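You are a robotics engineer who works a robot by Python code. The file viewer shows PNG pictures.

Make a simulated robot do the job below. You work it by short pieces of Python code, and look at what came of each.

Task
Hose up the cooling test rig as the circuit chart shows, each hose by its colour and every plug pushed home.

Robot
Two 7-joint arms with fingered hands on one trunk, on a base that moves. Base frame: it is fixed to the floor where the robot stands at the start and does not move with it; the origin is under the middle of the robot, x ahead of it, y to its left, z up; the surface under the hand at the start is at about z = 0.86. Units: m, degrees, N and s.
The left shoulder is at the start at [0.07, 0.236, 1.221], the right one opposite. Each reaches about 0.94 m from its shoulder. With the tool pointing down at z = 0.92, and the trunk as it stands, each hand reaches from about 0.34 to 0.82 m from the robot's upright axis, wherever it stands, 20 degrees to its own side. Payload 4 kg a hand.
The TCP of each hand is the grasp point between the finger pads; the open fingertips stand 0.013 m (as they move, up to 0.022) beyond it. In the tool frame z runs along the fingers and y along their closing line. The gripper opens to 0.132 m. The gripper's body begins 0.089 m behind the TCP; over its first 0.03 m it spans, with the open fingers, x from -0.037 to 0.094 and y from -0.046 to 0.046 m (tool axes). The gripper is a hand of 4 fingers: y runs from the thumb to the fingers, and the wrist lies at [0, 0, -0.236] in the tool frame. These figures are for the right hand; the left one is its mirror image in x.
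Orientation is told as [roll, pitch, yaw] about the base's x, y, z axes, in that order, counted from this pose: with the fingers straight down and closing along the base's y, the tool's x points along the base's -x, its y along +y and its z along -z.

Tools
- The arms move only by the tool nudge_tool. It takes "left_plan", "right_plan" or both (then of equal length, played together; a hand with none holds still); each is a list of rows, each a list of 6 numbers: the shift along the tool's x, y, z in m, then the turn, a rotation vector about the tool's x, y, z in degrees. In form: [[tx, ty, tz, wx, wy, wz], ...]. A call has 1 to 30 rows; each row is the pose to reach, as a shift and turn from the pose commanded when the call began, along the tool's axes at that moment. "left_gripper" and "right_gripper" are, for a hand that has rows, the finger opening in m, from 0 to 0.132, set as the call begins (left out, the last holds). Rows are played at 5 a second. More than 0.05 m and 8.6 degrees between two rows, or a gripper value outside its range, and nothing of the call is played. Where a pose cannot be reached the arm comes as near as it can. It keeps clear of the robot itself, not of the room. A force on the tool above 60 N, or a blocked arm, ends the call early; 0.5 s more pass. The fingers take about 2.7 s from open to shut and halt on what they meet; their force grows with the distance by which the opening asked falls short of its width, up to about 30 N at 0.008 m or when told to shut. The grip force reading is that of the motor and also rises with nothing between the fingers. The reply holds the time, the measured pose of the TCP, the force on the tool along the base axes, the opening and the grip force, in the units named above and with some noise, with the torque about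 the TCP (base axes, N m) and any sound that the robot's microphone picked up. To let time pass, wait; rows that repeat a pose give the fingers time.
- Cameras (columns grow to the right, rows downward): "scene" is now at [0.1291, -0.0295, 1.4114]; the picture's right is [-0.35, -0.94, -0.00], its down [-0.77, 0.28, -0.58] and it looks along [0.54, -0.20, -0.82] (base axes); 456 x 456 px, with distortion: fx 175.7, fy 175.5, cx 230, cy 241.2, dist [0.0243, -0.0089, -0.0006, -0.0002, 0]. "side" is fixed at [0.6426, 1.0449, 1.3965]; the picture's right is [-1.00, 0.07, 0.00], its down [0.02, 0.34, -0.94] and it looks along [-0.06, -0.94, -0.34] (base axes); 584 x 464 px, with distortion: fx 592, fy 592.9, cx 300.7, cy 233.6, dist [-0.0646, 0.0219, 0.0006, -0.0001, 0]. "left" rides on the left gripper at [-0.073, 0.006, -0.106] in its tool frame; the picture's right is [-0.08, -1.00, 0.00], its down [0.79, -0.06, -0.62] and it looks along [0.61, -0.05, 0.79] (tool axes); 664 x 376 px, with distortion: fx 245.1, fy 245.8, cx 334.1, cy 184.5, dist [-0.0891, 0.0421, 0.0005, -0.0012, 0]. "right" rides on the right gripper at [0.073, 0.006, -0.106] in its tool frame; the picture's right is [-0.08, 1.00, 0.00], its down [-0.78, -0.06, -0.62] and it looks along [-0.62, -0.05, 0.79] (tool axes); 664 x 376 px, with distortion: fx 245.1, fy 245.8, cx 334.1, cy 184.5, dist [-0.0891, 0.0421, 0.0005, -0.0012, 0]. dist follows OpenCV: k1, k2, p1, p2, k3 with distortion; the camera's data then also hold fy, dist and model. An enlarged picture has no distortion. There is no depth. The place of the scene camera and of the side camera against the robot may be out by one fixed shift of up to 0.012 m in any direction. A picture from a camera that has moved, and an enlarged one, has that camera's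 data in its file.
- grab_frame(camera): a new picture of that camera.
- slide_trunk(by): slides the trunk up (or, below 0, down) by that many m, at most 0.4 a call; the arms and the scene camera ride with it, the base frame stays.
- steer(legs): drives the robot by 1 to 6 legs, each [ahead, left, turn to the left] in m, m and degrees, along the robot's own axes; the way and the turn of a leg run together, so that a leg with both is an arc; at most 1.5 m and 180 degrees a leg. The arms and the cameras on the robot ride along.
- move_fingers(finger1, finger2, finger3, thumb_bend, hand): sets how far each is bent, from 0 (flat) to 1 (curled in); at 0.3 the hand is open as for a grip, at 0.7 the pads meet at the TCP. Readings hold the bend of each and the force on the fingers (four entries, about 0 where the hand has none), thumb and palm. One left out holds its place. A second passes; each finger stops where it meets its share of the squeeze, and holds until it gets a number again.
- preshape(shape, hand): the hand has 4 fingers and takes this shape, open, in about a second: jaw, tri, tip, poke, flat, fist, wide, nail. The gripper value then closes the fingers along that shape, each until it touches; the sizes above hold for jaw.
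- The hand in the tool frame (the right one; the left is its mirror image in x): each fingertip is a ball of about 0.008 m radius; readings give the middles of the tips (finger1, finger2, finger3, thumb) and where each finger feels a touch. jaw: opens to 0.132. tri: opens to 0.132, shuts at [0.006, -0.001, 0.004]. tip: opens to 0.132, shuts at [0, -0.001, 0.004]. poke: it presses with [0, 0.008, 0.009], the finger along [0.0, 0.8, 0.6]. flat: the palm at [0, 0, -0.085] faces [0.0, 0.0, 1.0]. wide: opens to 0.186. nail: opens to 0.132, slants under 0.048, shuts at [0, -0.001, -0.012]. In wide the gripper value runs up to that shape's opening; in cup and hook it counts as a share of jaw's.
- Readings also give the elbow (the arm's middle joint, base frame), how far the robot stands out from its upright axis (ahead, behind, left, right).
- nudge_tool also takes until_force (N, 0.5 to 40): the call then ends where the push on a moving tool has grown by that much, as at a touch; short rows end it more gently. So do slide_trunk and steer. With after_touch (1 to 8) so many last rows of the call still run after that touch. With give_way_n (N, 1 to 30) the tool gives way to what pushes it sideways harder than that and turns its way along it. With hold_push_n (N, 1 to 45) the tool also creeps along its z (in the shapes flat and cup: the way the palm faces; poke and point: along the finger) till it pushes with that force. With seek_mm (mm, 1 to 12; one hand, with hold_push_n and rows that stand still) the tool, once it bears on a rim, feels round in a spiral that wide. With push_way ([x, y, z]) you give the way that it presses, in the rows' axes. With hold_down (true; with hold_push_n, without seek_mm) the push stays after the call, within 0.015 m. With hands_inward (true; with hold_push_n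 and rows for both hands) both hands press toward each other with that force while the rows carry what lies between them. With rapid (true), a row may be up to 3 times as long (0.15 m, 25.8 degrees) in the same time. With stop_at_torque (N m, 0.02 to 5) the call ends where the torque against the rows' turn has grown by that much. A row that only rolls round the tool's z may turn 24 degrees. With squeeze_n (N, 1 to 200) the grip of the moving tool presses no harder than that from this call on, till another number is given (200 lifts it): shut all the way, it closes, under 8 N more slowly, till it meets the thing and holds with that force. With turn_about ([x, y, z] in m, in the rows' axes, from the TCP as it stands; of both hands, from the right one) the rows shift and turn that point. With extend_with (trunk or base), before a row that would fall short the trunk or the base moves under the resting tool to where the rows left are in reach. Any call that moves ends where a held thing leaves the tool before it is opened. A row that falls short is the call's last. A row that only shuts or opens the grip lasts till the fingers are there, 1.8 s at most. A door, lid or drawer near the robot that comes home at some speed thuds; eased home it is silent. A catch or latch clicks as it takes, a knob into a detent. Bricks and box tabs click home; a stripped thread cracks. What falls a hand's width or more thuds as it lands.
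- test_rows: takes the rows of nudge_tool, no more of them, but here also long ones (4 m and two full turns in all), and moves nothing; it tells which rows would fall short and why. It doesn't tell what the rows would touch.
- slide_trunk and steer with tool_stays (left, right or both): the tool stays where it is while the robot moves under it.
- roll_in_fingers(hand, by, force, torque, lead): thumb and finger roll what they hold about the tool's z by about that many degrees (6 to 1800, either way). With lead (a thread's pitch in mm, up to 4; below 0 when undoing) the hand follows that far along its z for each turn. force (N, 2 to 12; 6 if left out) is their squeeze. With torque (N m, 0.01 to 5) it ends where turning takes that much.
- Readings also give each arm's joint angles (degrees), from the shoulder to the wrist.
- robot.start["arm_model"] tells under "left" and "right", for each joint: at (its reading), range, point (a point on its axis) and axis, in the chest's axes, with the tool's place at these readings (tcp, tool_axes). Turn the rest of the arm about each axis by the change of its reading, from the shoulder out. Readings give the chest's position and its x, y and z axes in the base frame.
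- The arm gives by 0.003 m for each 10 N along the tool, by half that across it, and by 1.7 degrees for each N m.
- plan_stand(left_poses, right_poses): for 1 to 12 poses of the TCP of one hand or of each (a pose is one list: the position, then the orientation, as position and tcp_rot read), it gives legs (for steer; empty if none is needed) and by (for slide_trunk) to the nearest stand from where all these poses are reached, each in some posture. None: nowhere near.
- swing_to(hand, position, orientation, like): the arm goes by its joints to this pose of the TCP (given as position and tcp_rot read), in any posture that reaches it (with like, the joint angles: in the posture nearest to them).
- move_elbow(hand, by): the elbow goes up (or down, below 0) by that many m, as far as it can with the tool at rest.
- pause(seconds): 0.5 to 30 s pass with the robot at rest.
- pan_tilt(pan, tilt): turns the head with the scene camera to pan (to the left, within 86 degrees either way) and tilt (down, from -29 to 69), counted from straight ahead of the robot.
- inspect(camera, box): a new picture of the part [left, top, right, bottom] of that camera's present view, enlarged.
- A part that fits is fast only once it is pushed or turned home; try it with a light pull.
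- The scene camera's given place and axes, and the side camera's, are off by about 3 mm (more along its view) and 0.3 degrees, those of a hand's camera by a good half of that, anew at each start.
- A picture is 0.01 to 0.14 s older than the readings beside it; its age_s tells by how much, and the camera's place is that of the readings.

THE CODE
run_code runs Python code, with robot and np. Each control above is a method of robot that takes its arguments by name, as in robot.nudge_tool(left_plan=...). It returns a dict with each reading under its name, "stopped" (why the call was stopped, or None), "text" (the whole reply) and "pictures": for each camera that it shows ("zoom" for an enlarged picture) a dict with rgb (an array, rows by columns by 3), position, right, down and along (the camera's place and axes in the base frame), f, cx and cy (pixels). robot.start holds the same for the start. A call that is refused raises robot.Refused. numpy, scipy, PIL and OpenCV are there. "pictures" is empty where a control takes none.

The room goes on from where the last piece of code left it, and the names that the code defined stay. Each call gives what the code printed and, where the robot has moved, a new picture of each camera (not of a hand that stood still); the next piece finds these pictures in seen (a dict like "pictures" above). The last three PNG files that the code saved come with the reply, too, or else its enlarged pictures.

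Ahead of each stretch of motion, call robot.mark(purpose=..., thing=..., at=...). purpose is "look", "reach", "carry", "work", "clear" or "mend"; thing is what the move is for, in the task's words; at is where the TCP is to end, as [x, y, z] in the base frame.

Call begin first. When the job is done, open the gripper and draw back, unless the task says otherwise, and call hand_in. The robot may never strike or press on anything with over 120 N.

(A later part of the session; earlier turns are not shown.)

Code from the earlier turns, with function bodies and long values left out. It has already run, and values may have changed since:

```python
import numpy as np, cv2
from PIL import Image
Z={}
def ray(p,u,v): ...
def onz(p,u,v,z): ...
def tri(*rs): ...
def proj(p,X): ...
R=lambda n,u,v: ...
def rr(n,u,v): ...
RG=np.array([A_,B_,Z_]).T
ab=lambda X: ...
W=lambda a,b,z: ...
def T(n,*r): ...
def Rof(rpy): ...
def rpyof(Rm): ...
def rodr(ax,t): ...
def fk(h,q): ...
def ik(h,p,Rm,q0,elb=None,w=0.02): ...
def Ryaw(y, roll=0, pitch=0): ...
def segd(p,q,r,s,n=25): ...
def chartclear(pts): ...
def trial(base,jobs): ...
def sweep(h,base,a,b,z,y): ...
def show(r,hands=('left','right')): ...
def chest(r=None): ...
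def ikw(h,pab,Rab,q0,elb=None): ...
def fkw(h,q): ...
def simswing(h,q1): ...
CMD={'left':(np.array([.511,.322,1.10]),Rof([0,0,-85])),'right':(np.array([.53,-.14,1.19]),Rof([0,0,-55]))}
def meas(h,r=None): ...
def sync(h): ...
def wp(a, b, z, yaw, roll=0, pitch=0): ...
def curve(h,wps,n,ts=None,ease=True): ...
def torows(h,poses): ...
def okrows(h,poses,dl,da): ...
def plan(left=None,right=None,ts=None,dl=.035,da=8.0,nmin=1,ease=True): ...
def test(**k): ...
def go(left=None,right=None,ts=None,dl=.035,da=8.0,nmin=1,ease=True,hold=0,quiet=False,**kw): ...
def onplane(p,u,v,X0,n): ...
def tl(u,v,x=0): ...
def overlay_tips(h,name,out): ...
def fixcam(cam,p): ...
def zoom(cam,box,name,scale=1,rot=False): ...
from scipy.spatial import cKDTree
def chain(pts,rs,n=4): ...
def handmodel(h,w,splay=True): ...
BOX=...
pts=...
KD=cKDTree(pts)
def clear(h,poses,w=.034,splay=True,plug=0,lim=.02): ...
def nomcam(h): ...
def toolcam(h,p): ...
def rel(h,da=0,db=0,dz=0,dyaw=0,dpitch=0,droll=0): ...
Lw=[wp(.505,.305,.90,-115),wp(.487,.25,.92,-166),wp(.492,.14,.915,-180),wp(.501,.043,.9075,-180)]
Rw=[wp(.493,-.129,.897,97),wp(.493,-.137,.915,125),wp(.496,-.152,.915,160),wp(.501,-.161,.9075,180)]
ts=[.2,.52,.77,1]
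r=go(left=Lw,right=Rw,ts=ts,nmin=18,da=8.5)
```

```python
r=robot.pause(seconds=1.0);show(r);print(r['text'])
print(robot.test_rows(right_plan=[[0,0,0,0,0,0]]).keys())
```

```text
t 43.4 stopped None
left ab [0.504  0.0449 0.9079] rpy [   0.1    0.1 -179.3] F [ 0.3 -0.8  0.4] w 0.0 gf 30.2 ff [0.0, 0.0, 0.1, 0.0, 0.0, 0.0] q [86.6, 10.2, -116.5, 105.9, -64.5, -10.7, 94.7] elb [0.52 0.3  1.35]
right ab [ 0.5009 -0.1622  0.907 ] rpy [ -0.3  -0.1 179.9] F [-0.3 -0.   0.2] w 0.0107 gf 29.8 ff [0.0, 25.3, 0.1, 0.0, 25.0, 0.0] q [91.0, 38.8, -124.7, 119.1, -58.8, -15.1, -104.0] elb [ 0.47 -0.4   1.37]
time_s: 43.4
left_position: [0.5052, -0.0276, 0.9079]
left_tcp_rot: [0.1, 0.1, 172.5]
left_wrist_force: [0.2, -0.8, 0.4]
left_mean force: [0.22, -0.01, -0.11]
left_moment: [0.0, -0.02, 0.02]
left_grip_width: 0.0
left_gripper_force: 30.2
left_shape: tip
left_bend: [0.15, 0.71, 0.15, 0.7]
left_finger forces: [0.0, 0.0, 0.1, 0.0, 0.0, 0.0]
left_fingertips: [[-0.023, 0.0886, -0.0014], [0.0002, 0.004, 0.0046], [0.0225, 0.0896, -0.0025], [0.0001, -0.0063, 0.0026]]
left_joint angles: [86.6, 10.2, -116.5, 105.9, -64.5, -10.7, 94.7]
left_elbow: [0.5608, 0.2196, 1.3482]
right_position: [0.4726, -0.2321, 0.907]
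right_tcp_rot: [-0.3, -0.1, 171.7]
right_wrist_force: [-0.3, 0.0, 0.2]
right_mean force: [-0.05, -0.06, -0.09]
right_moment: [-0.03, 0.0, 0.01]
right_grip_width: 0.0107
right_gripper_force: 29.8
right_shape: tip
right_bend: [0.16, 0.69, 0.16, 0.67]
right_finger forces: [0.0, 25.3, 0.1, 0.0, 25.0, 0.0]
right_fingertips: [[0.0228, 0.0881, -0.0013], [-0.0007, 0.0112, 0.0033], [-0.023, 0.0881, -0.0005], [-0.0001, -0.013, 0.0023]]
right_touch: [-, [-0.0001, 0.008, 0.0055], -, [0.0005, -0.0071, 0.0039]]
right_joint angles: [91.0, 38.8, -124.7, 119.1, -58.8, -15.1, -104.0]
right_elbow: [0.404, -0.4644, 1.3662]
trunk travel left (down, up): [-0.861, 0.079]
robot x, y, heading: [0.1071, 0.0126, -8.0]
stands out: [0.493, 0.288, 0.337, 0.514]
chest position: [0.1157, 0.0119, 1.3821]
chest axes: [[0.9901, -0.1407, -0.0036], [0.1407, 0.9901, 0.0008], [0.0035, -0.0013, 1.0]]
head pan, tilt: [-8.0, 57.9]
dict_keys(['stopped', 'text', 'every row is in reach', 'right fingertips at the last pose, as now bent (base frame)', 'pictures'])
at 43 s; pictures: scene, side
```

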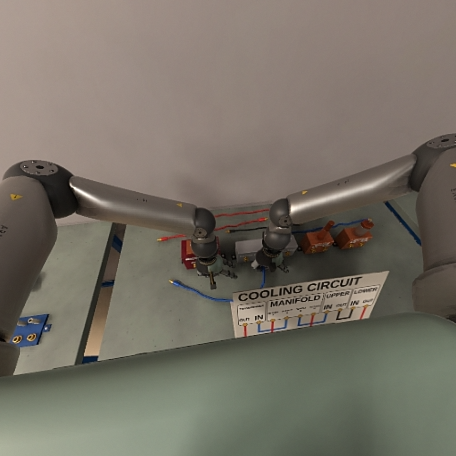

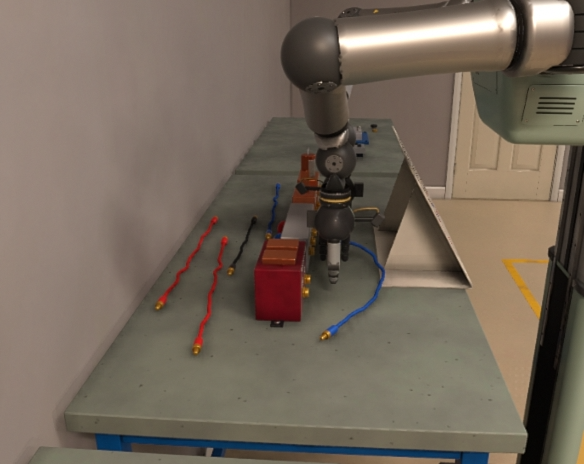

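```python
def sample(p,uv):
    return cv2.remap(p['rgb'].astype(np.float32),uv[:,0:1].astype(np.float32),uv[:,1:2].astype(np.float32),cv2.INTER_LINEAR)[:,0]
def projm(p,X):
    X=np.atleast_2d(X)-p['position'];z=X@p['along']
    return np.c_[X@p['right']/z*p['f']+p['cx'],X@p['down']/z*p['f']+p['cy']]
def circ(c,ax,r,n=40):
    ax=np.array(ax,float);ax/=np.linalg.norm(ax);u=np.cross(ax,[0,0,1.]);u/=np.linalg.norm(u);v=np.cross(ax,u);t=np.linspace(0,2*np.pi,n)
    return np.array(c)+r*(np.outer(np.cos(t),u)+np.outer(np.sin(t),v))
def draw(p,items,out,rig=True):
    im=p['rgb'].copy()
    for X,col in items:
        uv=projm(p,(RG@X.T).T if rig else X)
        cv2.polylines(im,[np.round(uv*16).astype(np.int32)],False,col,1,cv2.LINE_AA,4)
    Image.fromarray(im).save(out)
PLUG=[(0,.0028),(.0015,.004),(.013,.004),(.013,.0075),(.0195,.0075),(.043,.0075),(.048,.0052)]
def plugitems(tip,d,col=(0,255,0)): return [(circ(np.array(tip)-np.array(d)*s,d,r),col) for s,r in PLUG]
def portitems(c,col=(0,255,255)): return [(circ(np.array(c)+[s,0,0],[1,0,0],r),col) for s,r in [(0,.0045),(0,.0085),(.0015,.0097),(.008,.0097)]]
p=zoom('right',[285,30,385,150],'r10',2)
tr=toolcam('right',p)
print('pin tip',ab(onz(p,690,425,.9005)))
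zoom('scene',[235,235,300,300],'c7',2)
```

```text
pin tip [ 0.5342 -0.1679  0.9005]
at 43 s; pictures: r10.png, c7.png
```

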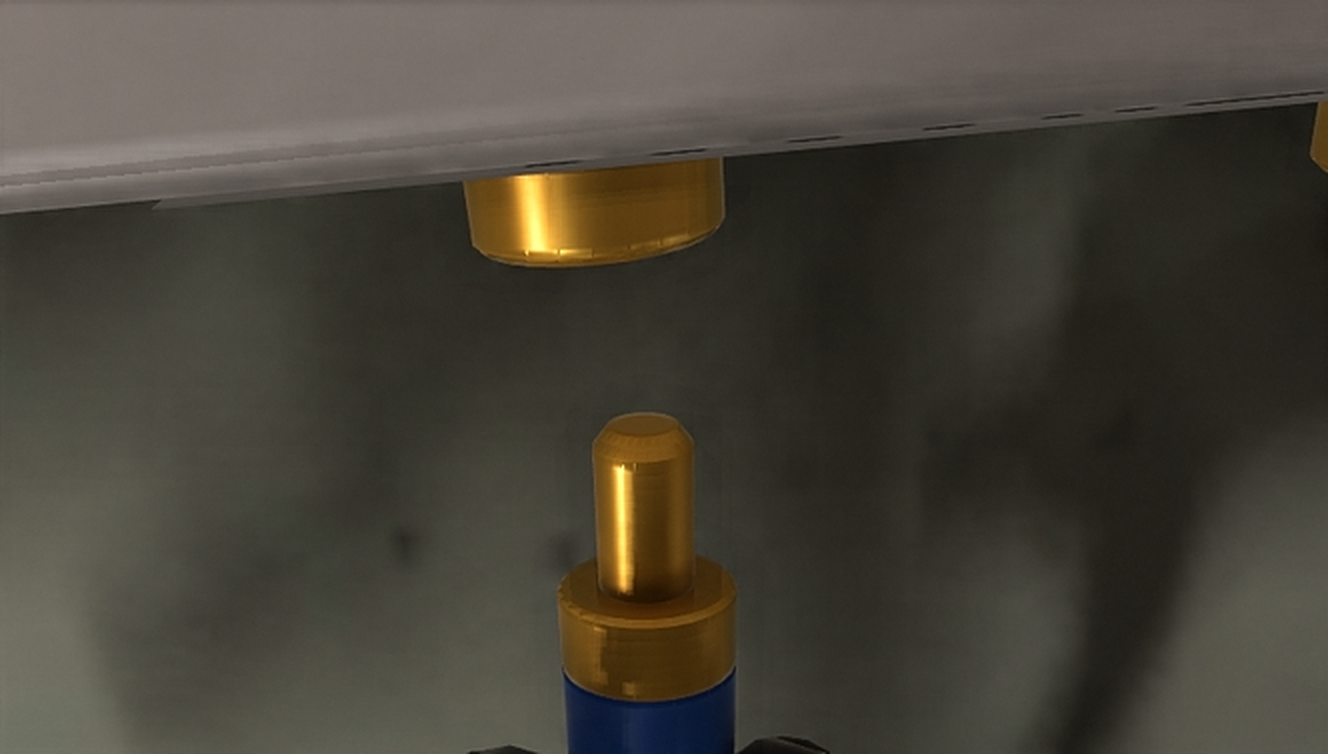

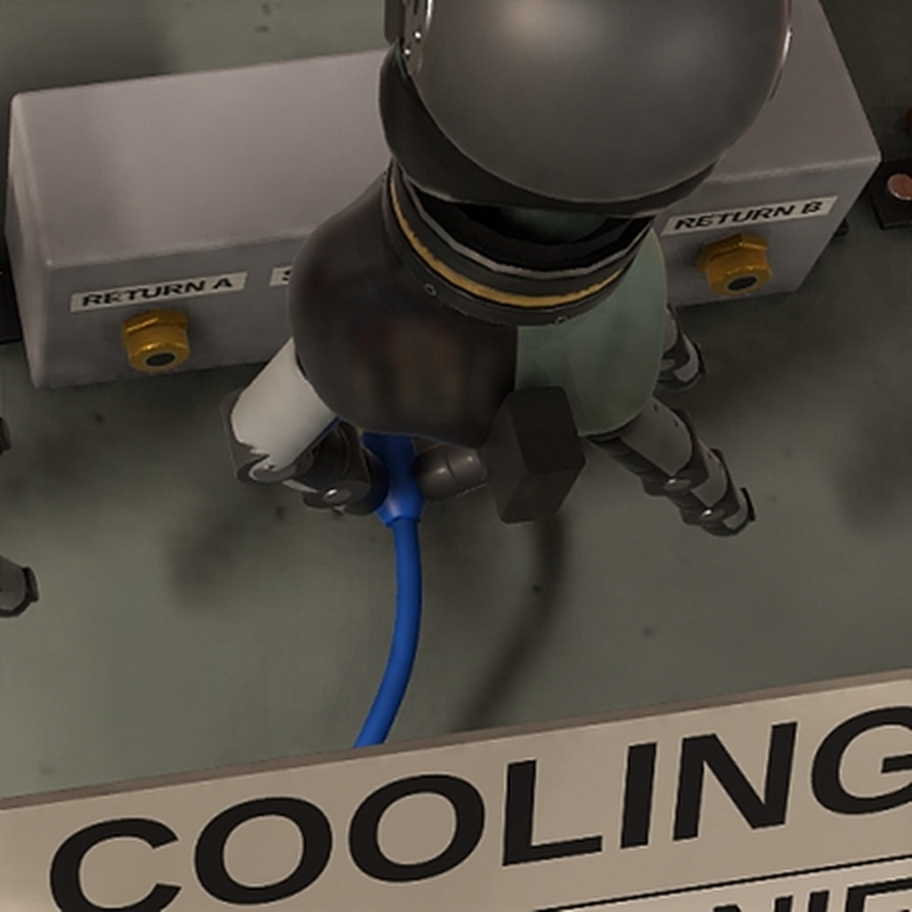

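```python
t9=toolcam('right',Z['r9']);t10=toolcam('right',Z['r10'])
print('at grasp',np.array([onz(t9,u,v,.0072) for u,v in [(644,84),(649,209),(651,268),(581,215),(718,209),(606,110),(683,107)]]))
print('now',np.array([onz(t10,u,v,.0072) for u,v in [(643,425),(647,587),(649,666),(558,610),(737,597),(593,460),(695,452)]]))
p=Z['r10'];P0,Rm=meas('right')
zc=.9005
tip=ab(onz(p,643,425,zc));col=ab(onz(p,647,587,zc));print(tip,col,'cam',ab(p['position']))
print('port edges',ab(onz(p,470,228,zc)),ab(onz(p,724,200,zc)),ab(onz(p,600,264,zc+.0085)))
d=(tip-col)/np.linalg.norm(tip-col)
pc=np.array([.5487,-.1603,zc])
draw(p,plugitems(tip,d)+portitems(pc),'o1.png')
# left camera's view of T_IN, and both views of RET_A / SUP_B
T('T_IN',R('l7',530,373),rr('r2',676,413))
print(ab(onplane(Z['l7'],530,373,[.5487,0,0],np.array([1.,0,0]))@RG.T))
print([onplane(Z['l7'],u,v,[.5487,0,0],np.array([1.,0,0])) for u,v in [(530,373),(506,373),(556,373),(480,385),(581,385)]])
print('r9',[onplane(Z['r9'],u,v,[.5487,0,0],np.array([1.,0,0])) for u,v in [(18,246)]],'r8',onplane(Z['r8'],303,274,[.5487,0,0],np.array([1.,0,0])))
```

```text
at grasp [[ 0.0347  0.0025  0.0072]
 [ 0.0215  0.0019  0.0072]
 [ 0.0146  0.0016  0.0072]
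 [ 0.0214 -0.0054  0.0072]
 [ 0.0209  0.0093  0.0072]
 [ 0.0324 -0.0015  0.0072]
 [ 0.0321  0.0062  0.0072]]
now [[ 0.0348  0.0029  0.0072]
 [ 0.0217  0.0021  0.0072]
 [ 0.0146  0.0017  0.0072]
 [ 0.0203 -0.0054  0.0072]
 [ 0.0203  0.0094  0.0072]
 [ 0.0324 -0.0012  0.0072]
 [ 0.0324  0.0067  0.0072]]
[ 0.5345 -0.1643  0.9005] [ 0.5212 -0.1635  0.9005] cam [ 0.5724 -0.1692  1.0159]
port edges [ 0.5493 -0.1531  0.9005] [ 0.5497 -0.1713  0.9005] [ 0.5482 -0.1627  0.909 ]
T_IN [0.5502 0.0472 0.8995] [0.0011 0.0011]
[0.5487 0.0475 0.9023]
[array([0.5487, 0.0475, 0.9023]), array([0.5487, 0.0432, 0.9026]), array([0.5487, 0.0522, 0.9019]), array([0.5487, 0.0388, 0.9059]), array([0.5487, 0.0566, 0.9044])]
r9 [array([ 0.5487, -0.1595,  0.9004])] r8 [ 0.5487 -0.1608  0.9017]
at 43 s; pictures: o1.png
```

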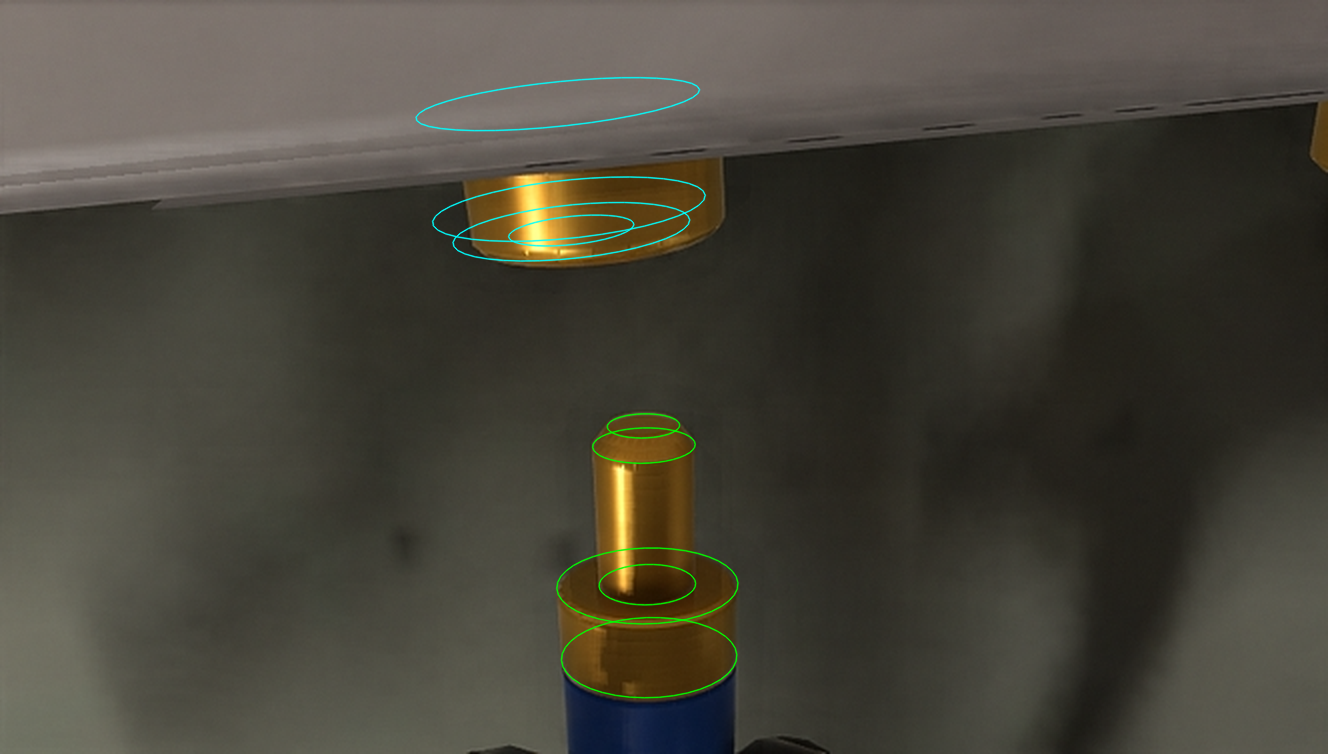

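```python
robot.mark(purpose='work',thing='blue plug into SUPPLY A',at=list(W(.528,-.162,.9093)))
r=go(right=[rel('right',.009,0,.0023,3.3),rel('right',.031,0,.0023,3.3)],ts=[.3,1],nmin=10,ease=False,until_force=12)
print(r['right_moment'],r['right_fingertips'])
zoom('right',[270,30,400,190],'r10',1.6)
```

```text
t 44.1 stopped stopped in row 1 (left hand): the held thing left the tool; the commanded pose is now the measured one
right ab [ 0.5012 -0.1617  0.9071] rpy [ -0.5  -0.2 179.9] F [ 0.2 -0.4 -0.5] w 0.0107 gf 29.9 ff [0.0, 25.4, 0.0, 0.1, 25.0, 0.0] q [91.0, 38.8, -124.6, 119.1, -58.9, -15.0, -104.0] elb [ 0.47 -0.4   1.37]
right_touch [None, [0.0001, 0.0072, 0.0052], None, [-0.0007, -0.0066, 0.0048]]
right joints allow a turn about the tool's z of [280.0, -70.0]
stopped in row 1 (left hand) the held thing left the tool; the commanded pose is now the measured one
[0.02, -0.03, -0.05] [[0.0228, 0.0881, -0.0013], [-0.0007, 0.0112, 0.0033], [-0.023, 0.0881, -0.0005], [-0.0001, -0.013, 0.0023]]
at 44 s; pictures: scene, side, r10.png
```

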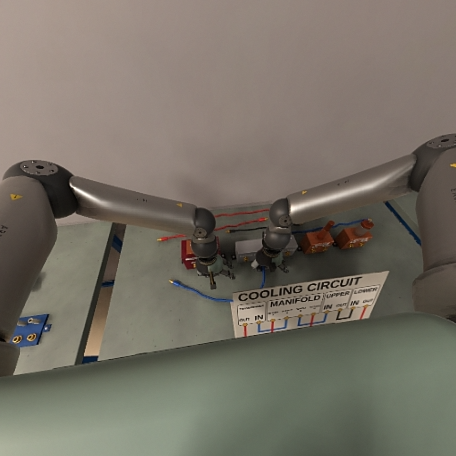

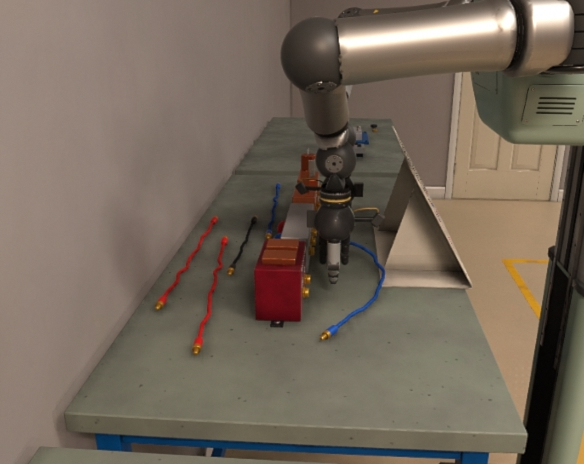

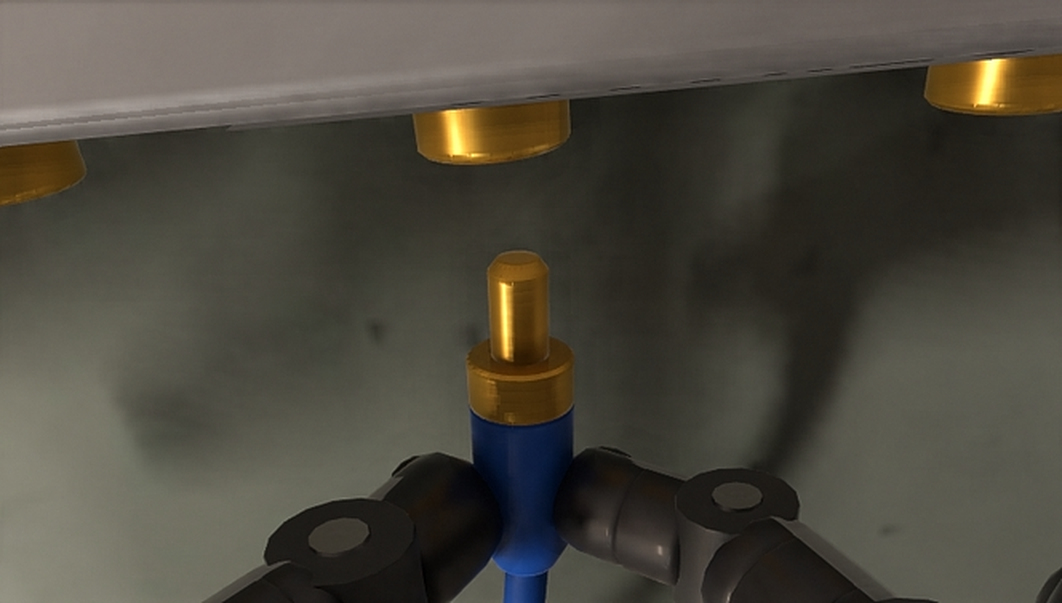

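```python
CH0=np.array(pts)
def setchart(da,db):
    global KD
    KD=cKDTree(CH0+[da,db,0]);BOX['cbase']=(.26+da,.457+da,-.35+db,.068+db,.86,.866)
setchart(-.051,-.077)
p=zoom('left',[490,110,610,210],'l8',1.5)
Image.fromarray(p['rgb']).save('l8.png')
pf=fixcam('left',robot.grab_frame(camera='left')['pictures']['left'])
tip=ab(onz(pf,567,176,.8675));rear=ab(onz(pf,535,140,.8675));print(tip,rear,np.linalg.norm(tip-rear),np.degrees(np.arctan2(*(tip-rear)[1::-1])))
Lw=[wp(.495,.075,.945,160),wp(.495,.175,.945,57)]
C=test(left=Lw);clear('left',C['left'])
```

```text
[0.5216 0.227  0.8675] [0.4947 0.1827 0.8675] 0.05184646779179199 58.7052186295987
20 rows: every row is in reach
left fingertips at the last pose, as now bent (base frame): [[0.469, 0.175, 0.942], [0.511, 0.107, 0.94], [0.438, 0.14, 0.942], [0.519, 0.1, 0.942]]
left clear: {'tblocks': (0.014, 'thumb', 13), 'trafo': (0.0139, 'thumb', 13)}
at 44 s; pictures: scene, side, l8.png
```

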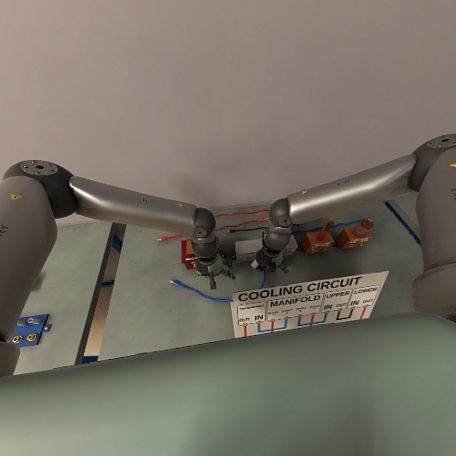

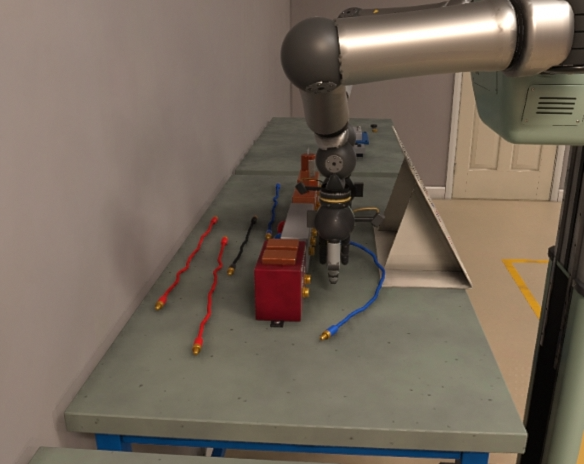

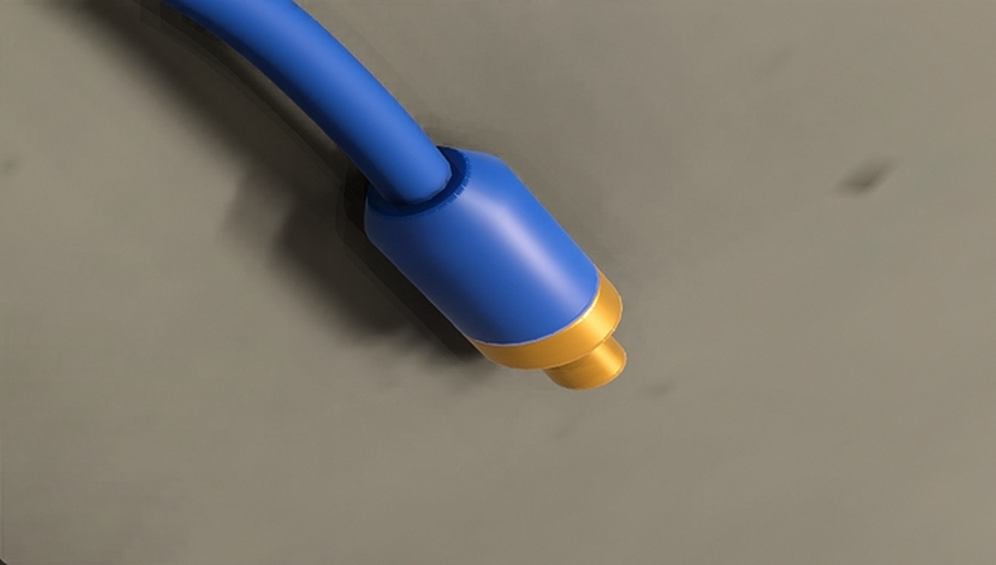

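```python
Lw=[wp(.495,.08,.945,160),wp(.50,.195,.935,58)]
robot.mark(purpose='mend',thing='dropped blue plug',at=list(W(.50,.195,.935)))
r=go(left=Lw,left_gripper=.034,da=8.5)
if not r['stopped']:
    robot.mark(purpose='work',thing='blue plug into SUPPLY A',at=list(W(.528,-.162,.9093)))
    r=go(right=[rel('right',.009,0,.0022,3.3),rel('right',.031,0,.0022,3.3)],ts=[.3,1],nmin=10,ease=False,until_force=12)
    print(r['right_moment'],r['right_fingertips'])
    zoom('right',[270,30,400,190],'r10',1.6)
    zoom('side',[275,215,372,312],'s6',2)
```

```text
t 48.7 stopped None
left ab [0.4993 0.1973 0.935 ] rpy [ 0.2  0.3 57.9] F [-0.5 -0.3 -0.4] w 0.032 gf 0.0 ff [0.1, 0.0, 0.0, 0.0, 0.0, 0.0] q [95.4, 34.5, -124.5, 121.4, -60.1, -11.8, -39.8] elb [0.48 0.44 1.39]
right_touch [None, [-0.0003, 0.0069, 0.0049], None, [0.0, -0.0081, 0.0036]]
left joints allow a turn about the tool's z of [140.0, -210.0]
t 51.0 stopped stopped in row 9 (right hand): the force on the tool changed by as much as was asked; the commanded pose now lies on the row's line, as far along as the tool got
right ab [ 0.514  -0.1608  0.9113] rpy [  -0.1   -0.5 -176.5] F [-3.1 -0.1  1.1] w 0.0103 gf 29.6 ff [0.1, 25.3, 0.0, 0.0, 25.5, 0.0] q [91.5, 38.2, -124.2, 116.5, -59.0, -12.7, -109.0] elb [ 0.47 -0.4   1.38]
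right_touch [None, [-0.0006, 0.0078, 0.0051], None, [-0.0002, -0.0073, 0.004]]
right joints allow a turn about the tool's z of [280.0, -70.0]
stopped in row 9 (right hand) the force on the tool changed by as much as was asked; the commanded pose now lies on the row's line, as far along as the tool got
[-0.01, 0.02, 0.01] [[0.0228, 0.0881, -0.0013], [-0.0007, 0.0112, 0.0033], [-0.023, 0.0881, -0.0005], [-0.0001, -0.013, 0.0023]]
at 51 s; pictures: scene, right, left, side, r10.png, s6.png
```

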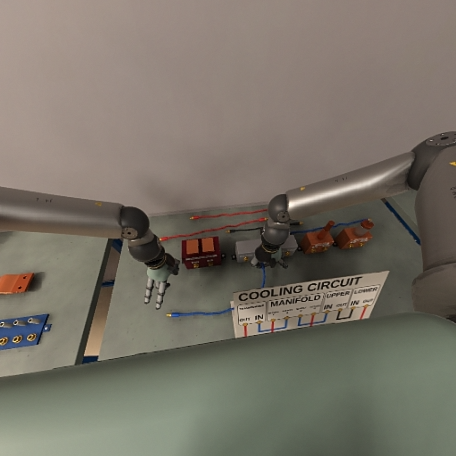

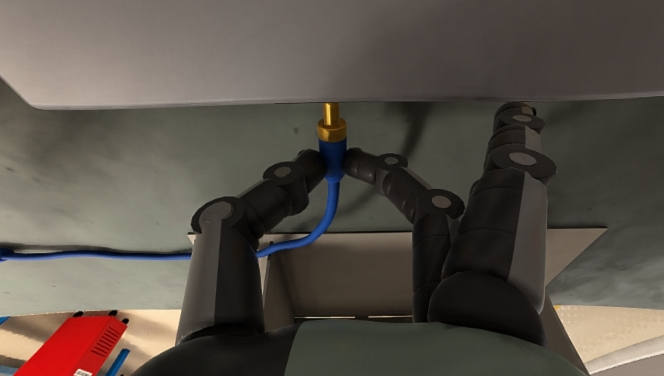

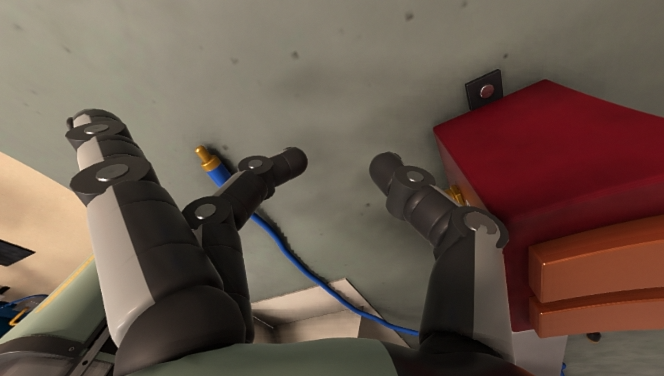

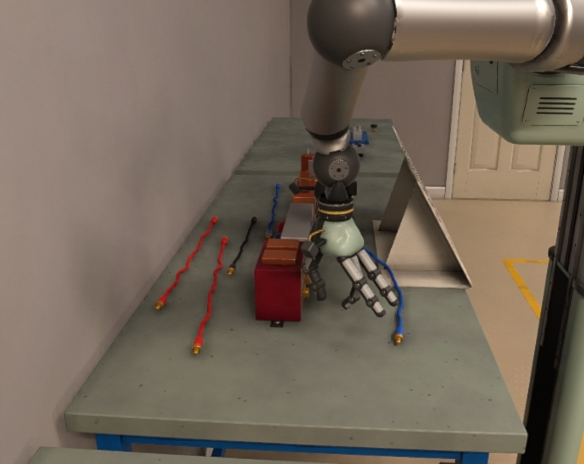

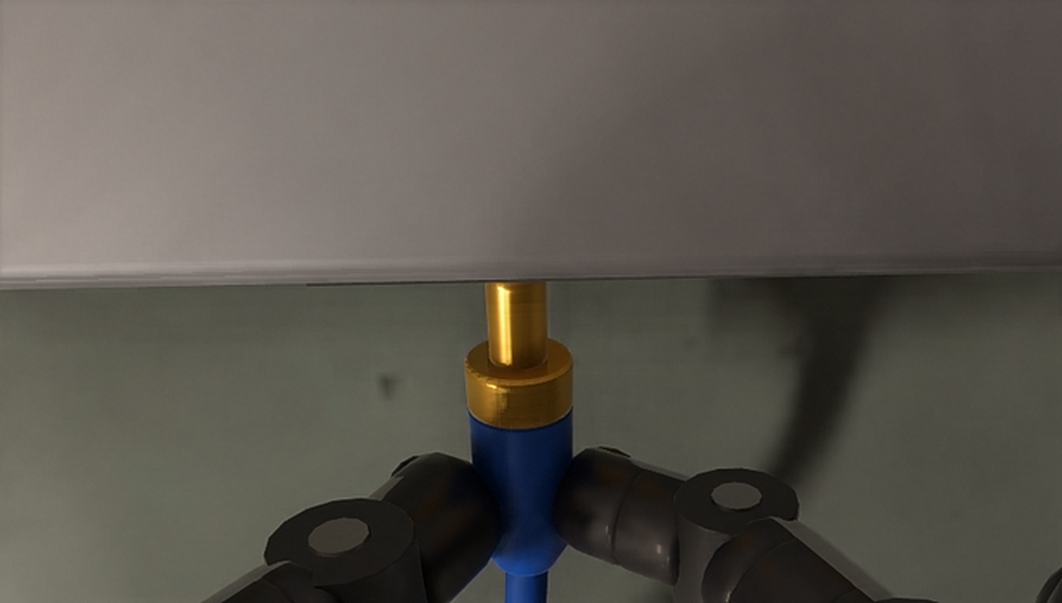

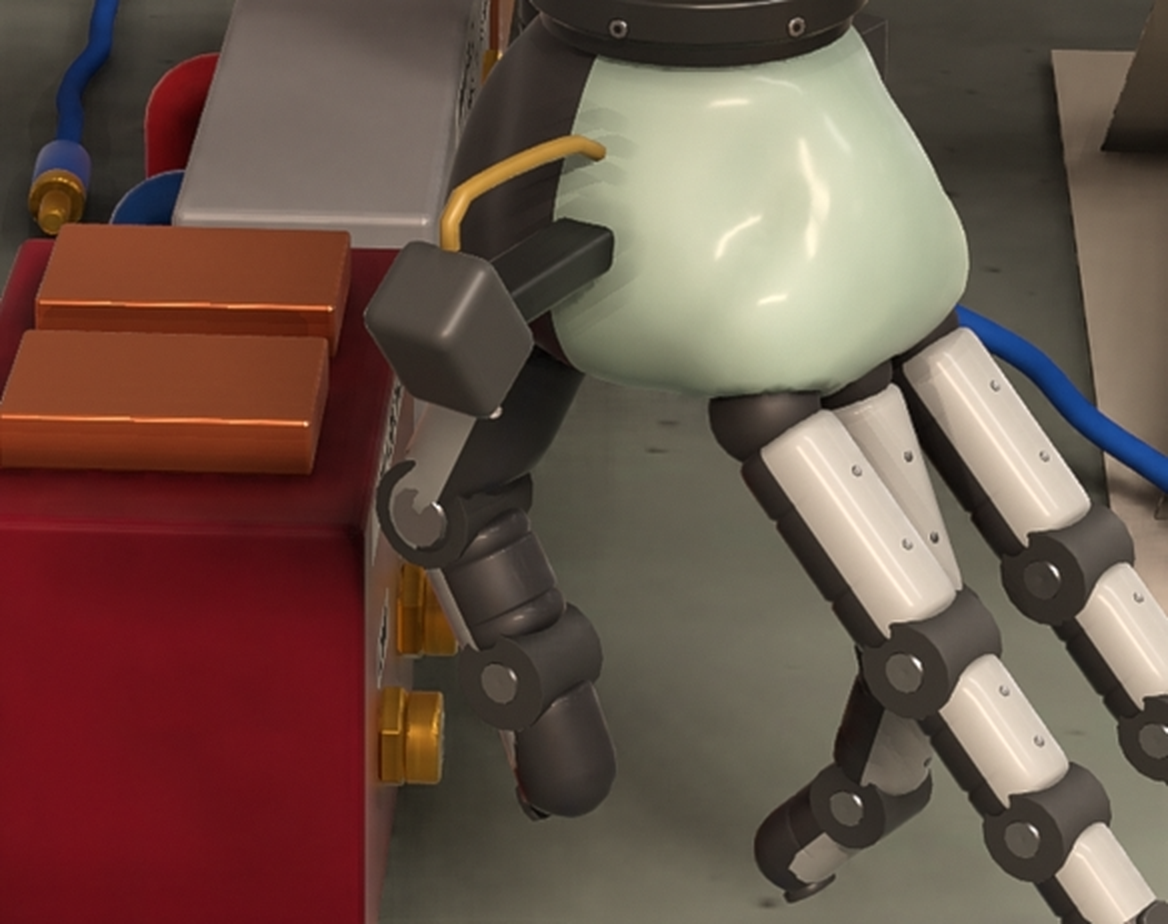

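```python
pf=fixcam('left',seen['left'])
tip=ab(onz(pf,199,148,.8675));rear=ab(onz(pf,224,184,.8675));print(tip,rear,np.degrees(np.arctan2(*(tip-rear)[1::-1])))
print(ab(onz(seen['side'],399,342,.8675)),ab(onz(seen['side'],401,325,.8675)))
for y in (-80,-90,100):
    q=ikw('left',(.40,.19,.875),Rof([0,0,y]),[90,40,-120,120,-60,-10,140 if y<0 else 0],elb=np.array([.3,.45,0]));print(y,q[:3])
```

```text
[0.3831 0.2254 0.8675] [0.3751 0.1866 0.8675] 78.36661097120118
[0.3832 0.2181 0.8675] [0.3747 0.1569 0.8675]
-80 (array([ 44.0932,  45.7419, -80.8752, 124.397 , -83.    , -38.7278, 171.    ]), np.float64(0.013494667349903521), np.float64(3.3454918104291758))
-90 (array([ 53.9259,  42.0123, -91.8739, 125.5404, -83.    , -36.6621, 171.    ]), np.float64(0.0030246154760780494), np.float64(0.7516888849293171))
100 (array([  80.4765,   33.1949, -124.7076,  127.5976,  -61.1664,  -29.8465,    8.971 ]), np.float64(1.1345329000829939e-05), np.float64(0.0021888817739308553))
at 51 s; pictures: none, as the robot has not moved
```

```python
robot.mark(purpose='mend',thing='dropped blue plug',at=list(W(.385,.19,.93)))
r=go(left=[wp(.385,.19,.93,80)],nmin=5);show(r,['right'])
zoom('side',[300,220,360,270],'s6',2)
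```

```text
t 52.4 stopped None
left ab [0.3836 0.1914 0.9306] rpy [ 0.2  0.4 80.2] F [-0.1 -0.8  0. ] w 0.032 gf 0.0 ff [0.0, 0.0, 0.0, 0.1, 0.0, 0.1] q [89.3, 32.9, -125.8, 138.1, -64.0, -26.5, -0.9] elb [0.48 0.43 1.36]
right_touch [None, [-0.0003, 0.0067, 0.0041], None, [-0.0002, -0.007, 0.0039]]
left joints allow a turn about the tool's z of [170.0, -170.0]
t 52.4 stopped None
right ab [ 0.514  -0.1605  0.9113] rpy [  -0.1   -0.5 -176.6] F [-4.  -0.2  0.3] w 0.0103 gf 29.6 ff [0.0, 25.7, 0.0, 0.0, 25.2, 0.0] q [91.3, 38.0, -124.2, 116.3, -59.0, -12.8, -109.0] elb [ 0.47 -0.4   1.37]
at 52 s; pictures: scene, left, side, s6.png
```

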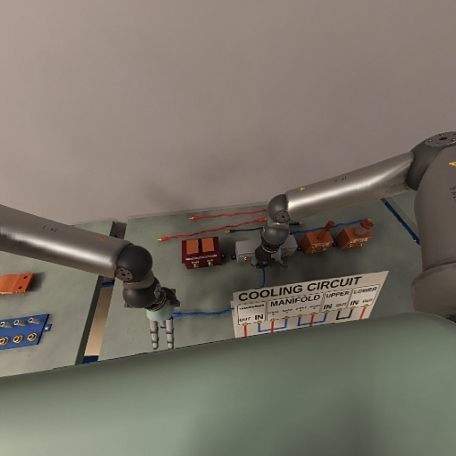

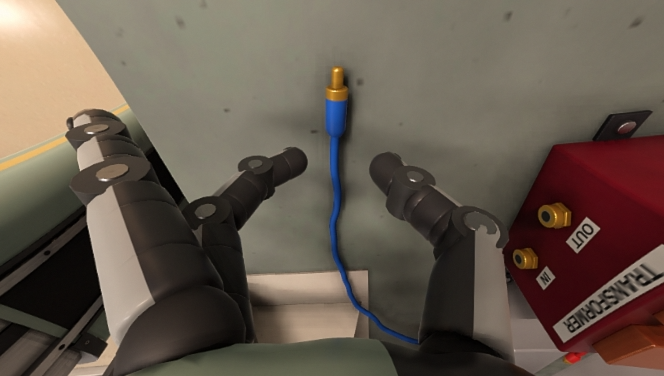

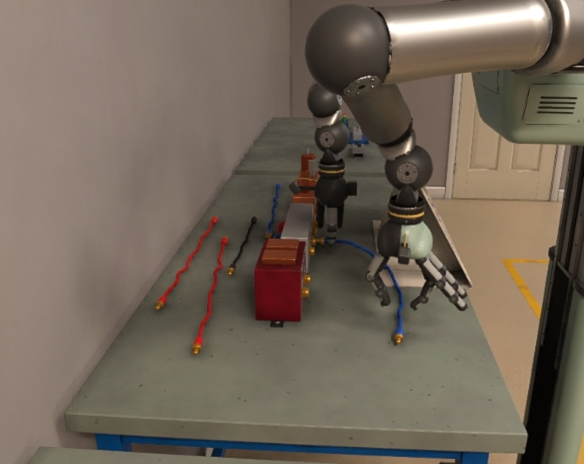

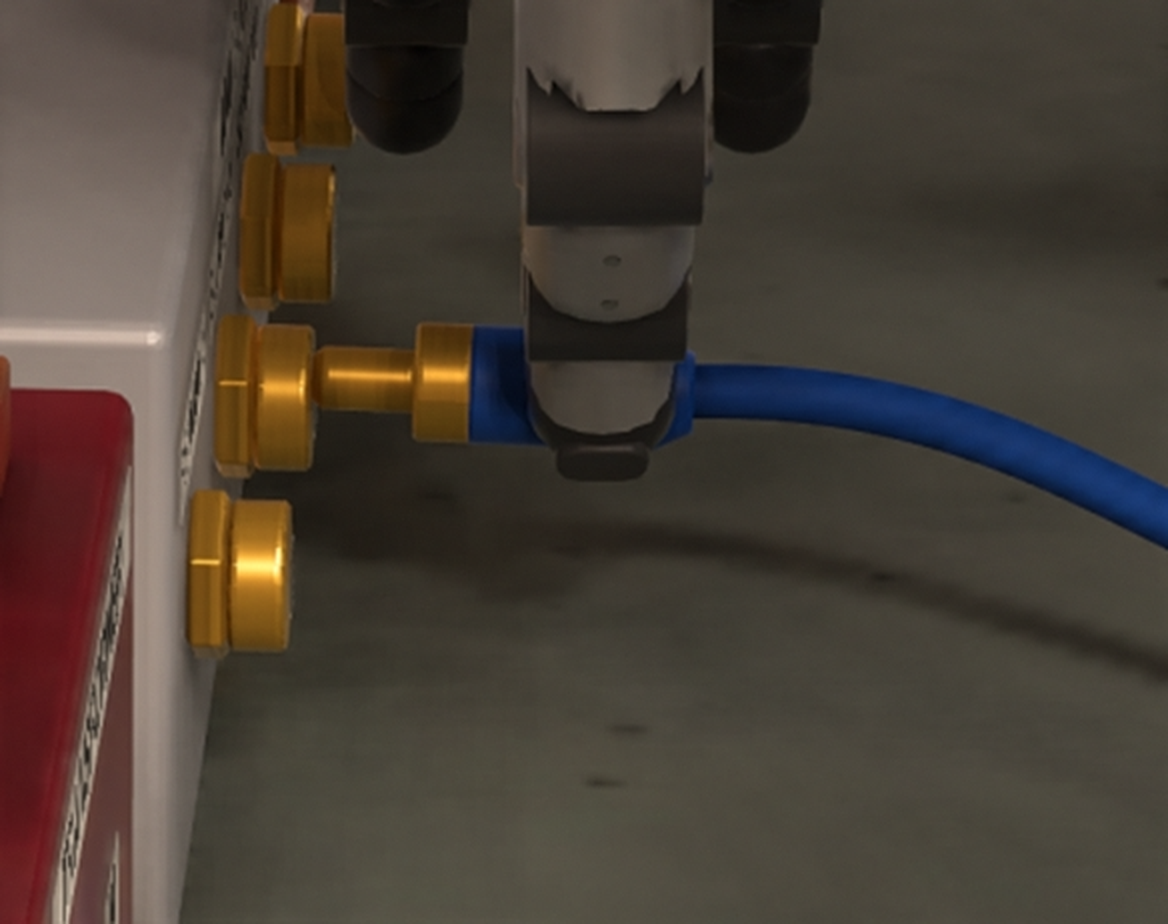

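```python
robot.mark(purpose='work',thing='blue plug into SUPPLY A',at=list(W(.528,-.162,.9085)))
r=go(right=[rel('right',-.003,-.0005,-.0012),rel('right',-.002,-.0007,-.0026),rel('right',.002,-.0007,-.0026),rel('right',.018,-.0007,-.0026)],ts=[.15,.3,.45,1],nmin=12,ease=False,until_force=15)
print(r['right_moment'],r['right_fingertips'])
zoom('side',[300,220,360,270],'s6',2)
```

```text
t 55.3 stopped None
right ab [ 0.5281 -0.1624  0.9081] rpy [  -0.1   -0.8 -176.7] F [-13.1   0.3  -0.7] w 0.0103 gf 30.4 ff [3.0, 25.1, 0.0, 0.0, 26.1, 0.0] q [91.0, 37.4, -123.8, 113.2, -58.8, -10.9, -110.9] elb [ 0.47 -0.4   1.37]
right_touch [[0.0305, 0.0733, -0.0263], [0.0002, 0.006, 0.0048], None, [0.0006, -0.0072, 0.0041]]
right joints allow a turn about the tool's z of [290.0, -70.0]
heard snap
[0.05, 0.01, -0.25] [[0.0228, 0.0884, 0.0002], [-0.0007, 0.0112, 0.0033], [-0.023, 0.0881, -0.0005], [-0.0001, -0.013, 0.0023]]
at 56 s; pictures: scene, right, side, s6.png
```

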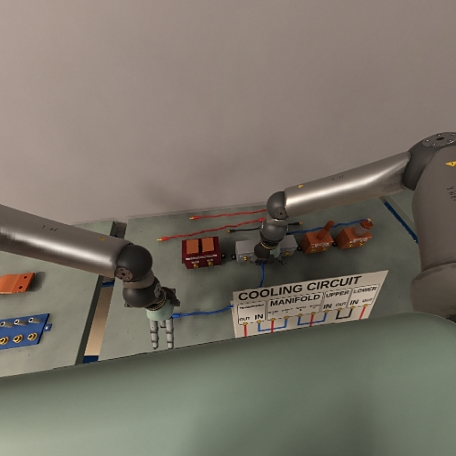

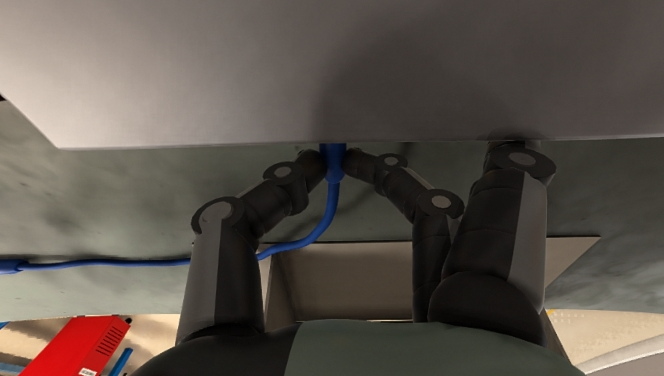

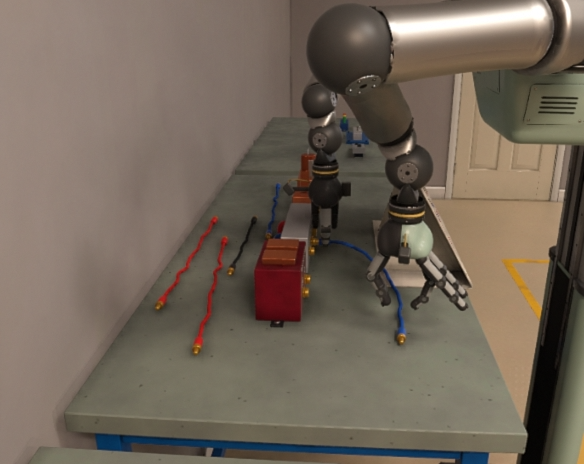

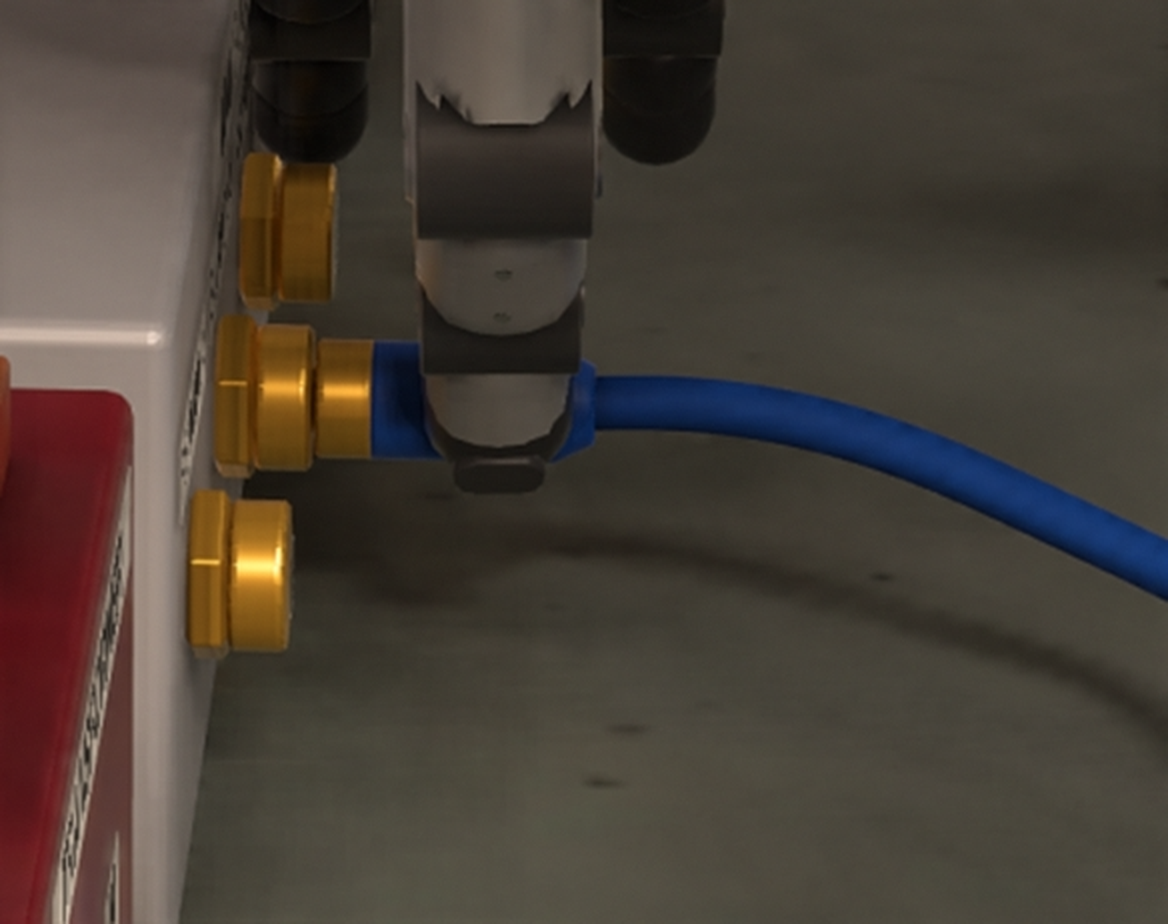

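```python
print(CMD['right'][0])
r=go(right=[rel('right',-.0058,0,0)],nmin=3,hold=2)
zoom('side',[300,220,360,270],'s6',1.2)
```

```text
[ 0.532  -0.1615  0.9087]
t 57.9 stopped None
right ab [ 0.5278 -0.1618  0.9077] rpy [  -0.3   -0.4 -176.8] F [-2.9 -0.   0.5] w 0.0103 gf 29.7 ff [1.3, 25.6, 0.0, 0.0, 25.1, 0.1] q [91.0, 37.6, -123.7, 113.9, -58.8, -11.7, -110.4] elb [ 0.47 -0.4   1.37]
left_mean force [0.47, 0.11, 0.11]
right_mean force [-3.69, -0.02, 0.23]
right_touch [[0.0306, 0.074, -0.0244], [-0.0008, 0.0067, 0.0047], None, [0.0003, -0.0069, 0.0036]]
right joints allow a turn about the tool's z of [290.0, -70.0]
at 58 s; pictures: scene, side, s6.png
```

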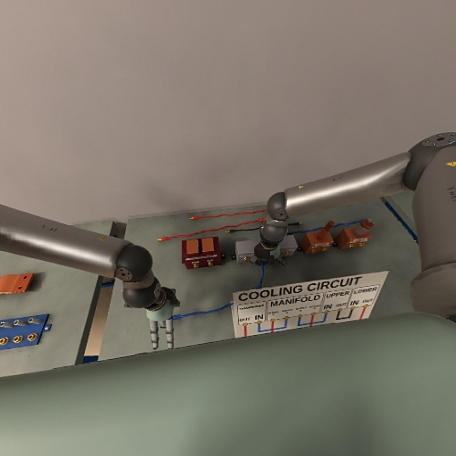

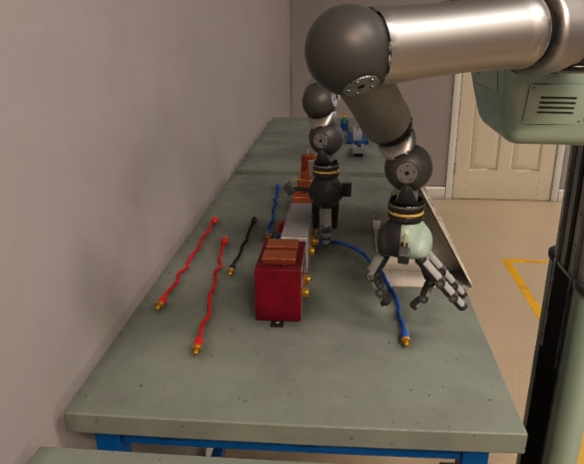

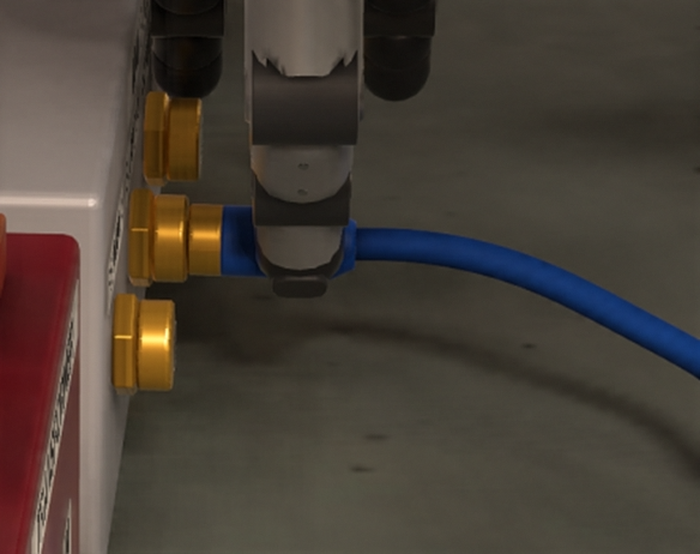

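```python
r=go(right=[rel('right',-.005,0,0)],nmin=2,hold=2)
zoom('side',[300,220,360,270],'s6',1.2)
zoom('left',[230,30,400,200],'l9',1.6)
```

```text
t 58.8 stopped None
right ab [ 0.5273 -0.1618  0.9078] rpy [  -0.1   -0.2 -176.8] F [ 5.  -0.2 -1.2] w 0.0102 gf 30.0 ff [0.2, 25.6, 0.1, 0.2, 24.6, 0.0] q [91.0, 37.8, -123.8, 114.6, -58.8, -12.5, -110.1] elb [ 0.47 -0.4   1.37]
left_mean force [0.11, -0.38, 0.39]
right_mean force [4.22, -1.67, -0.7]
right_touch [None, [0.0002, 0.0071, 0.0053], None, [0.0006, -0.0074, 0.0048]]
right joints allow a turn about the tool's z of [290.0, -70.0]
at 59 s; pictures: scene, side, s6.png, l9.png
```

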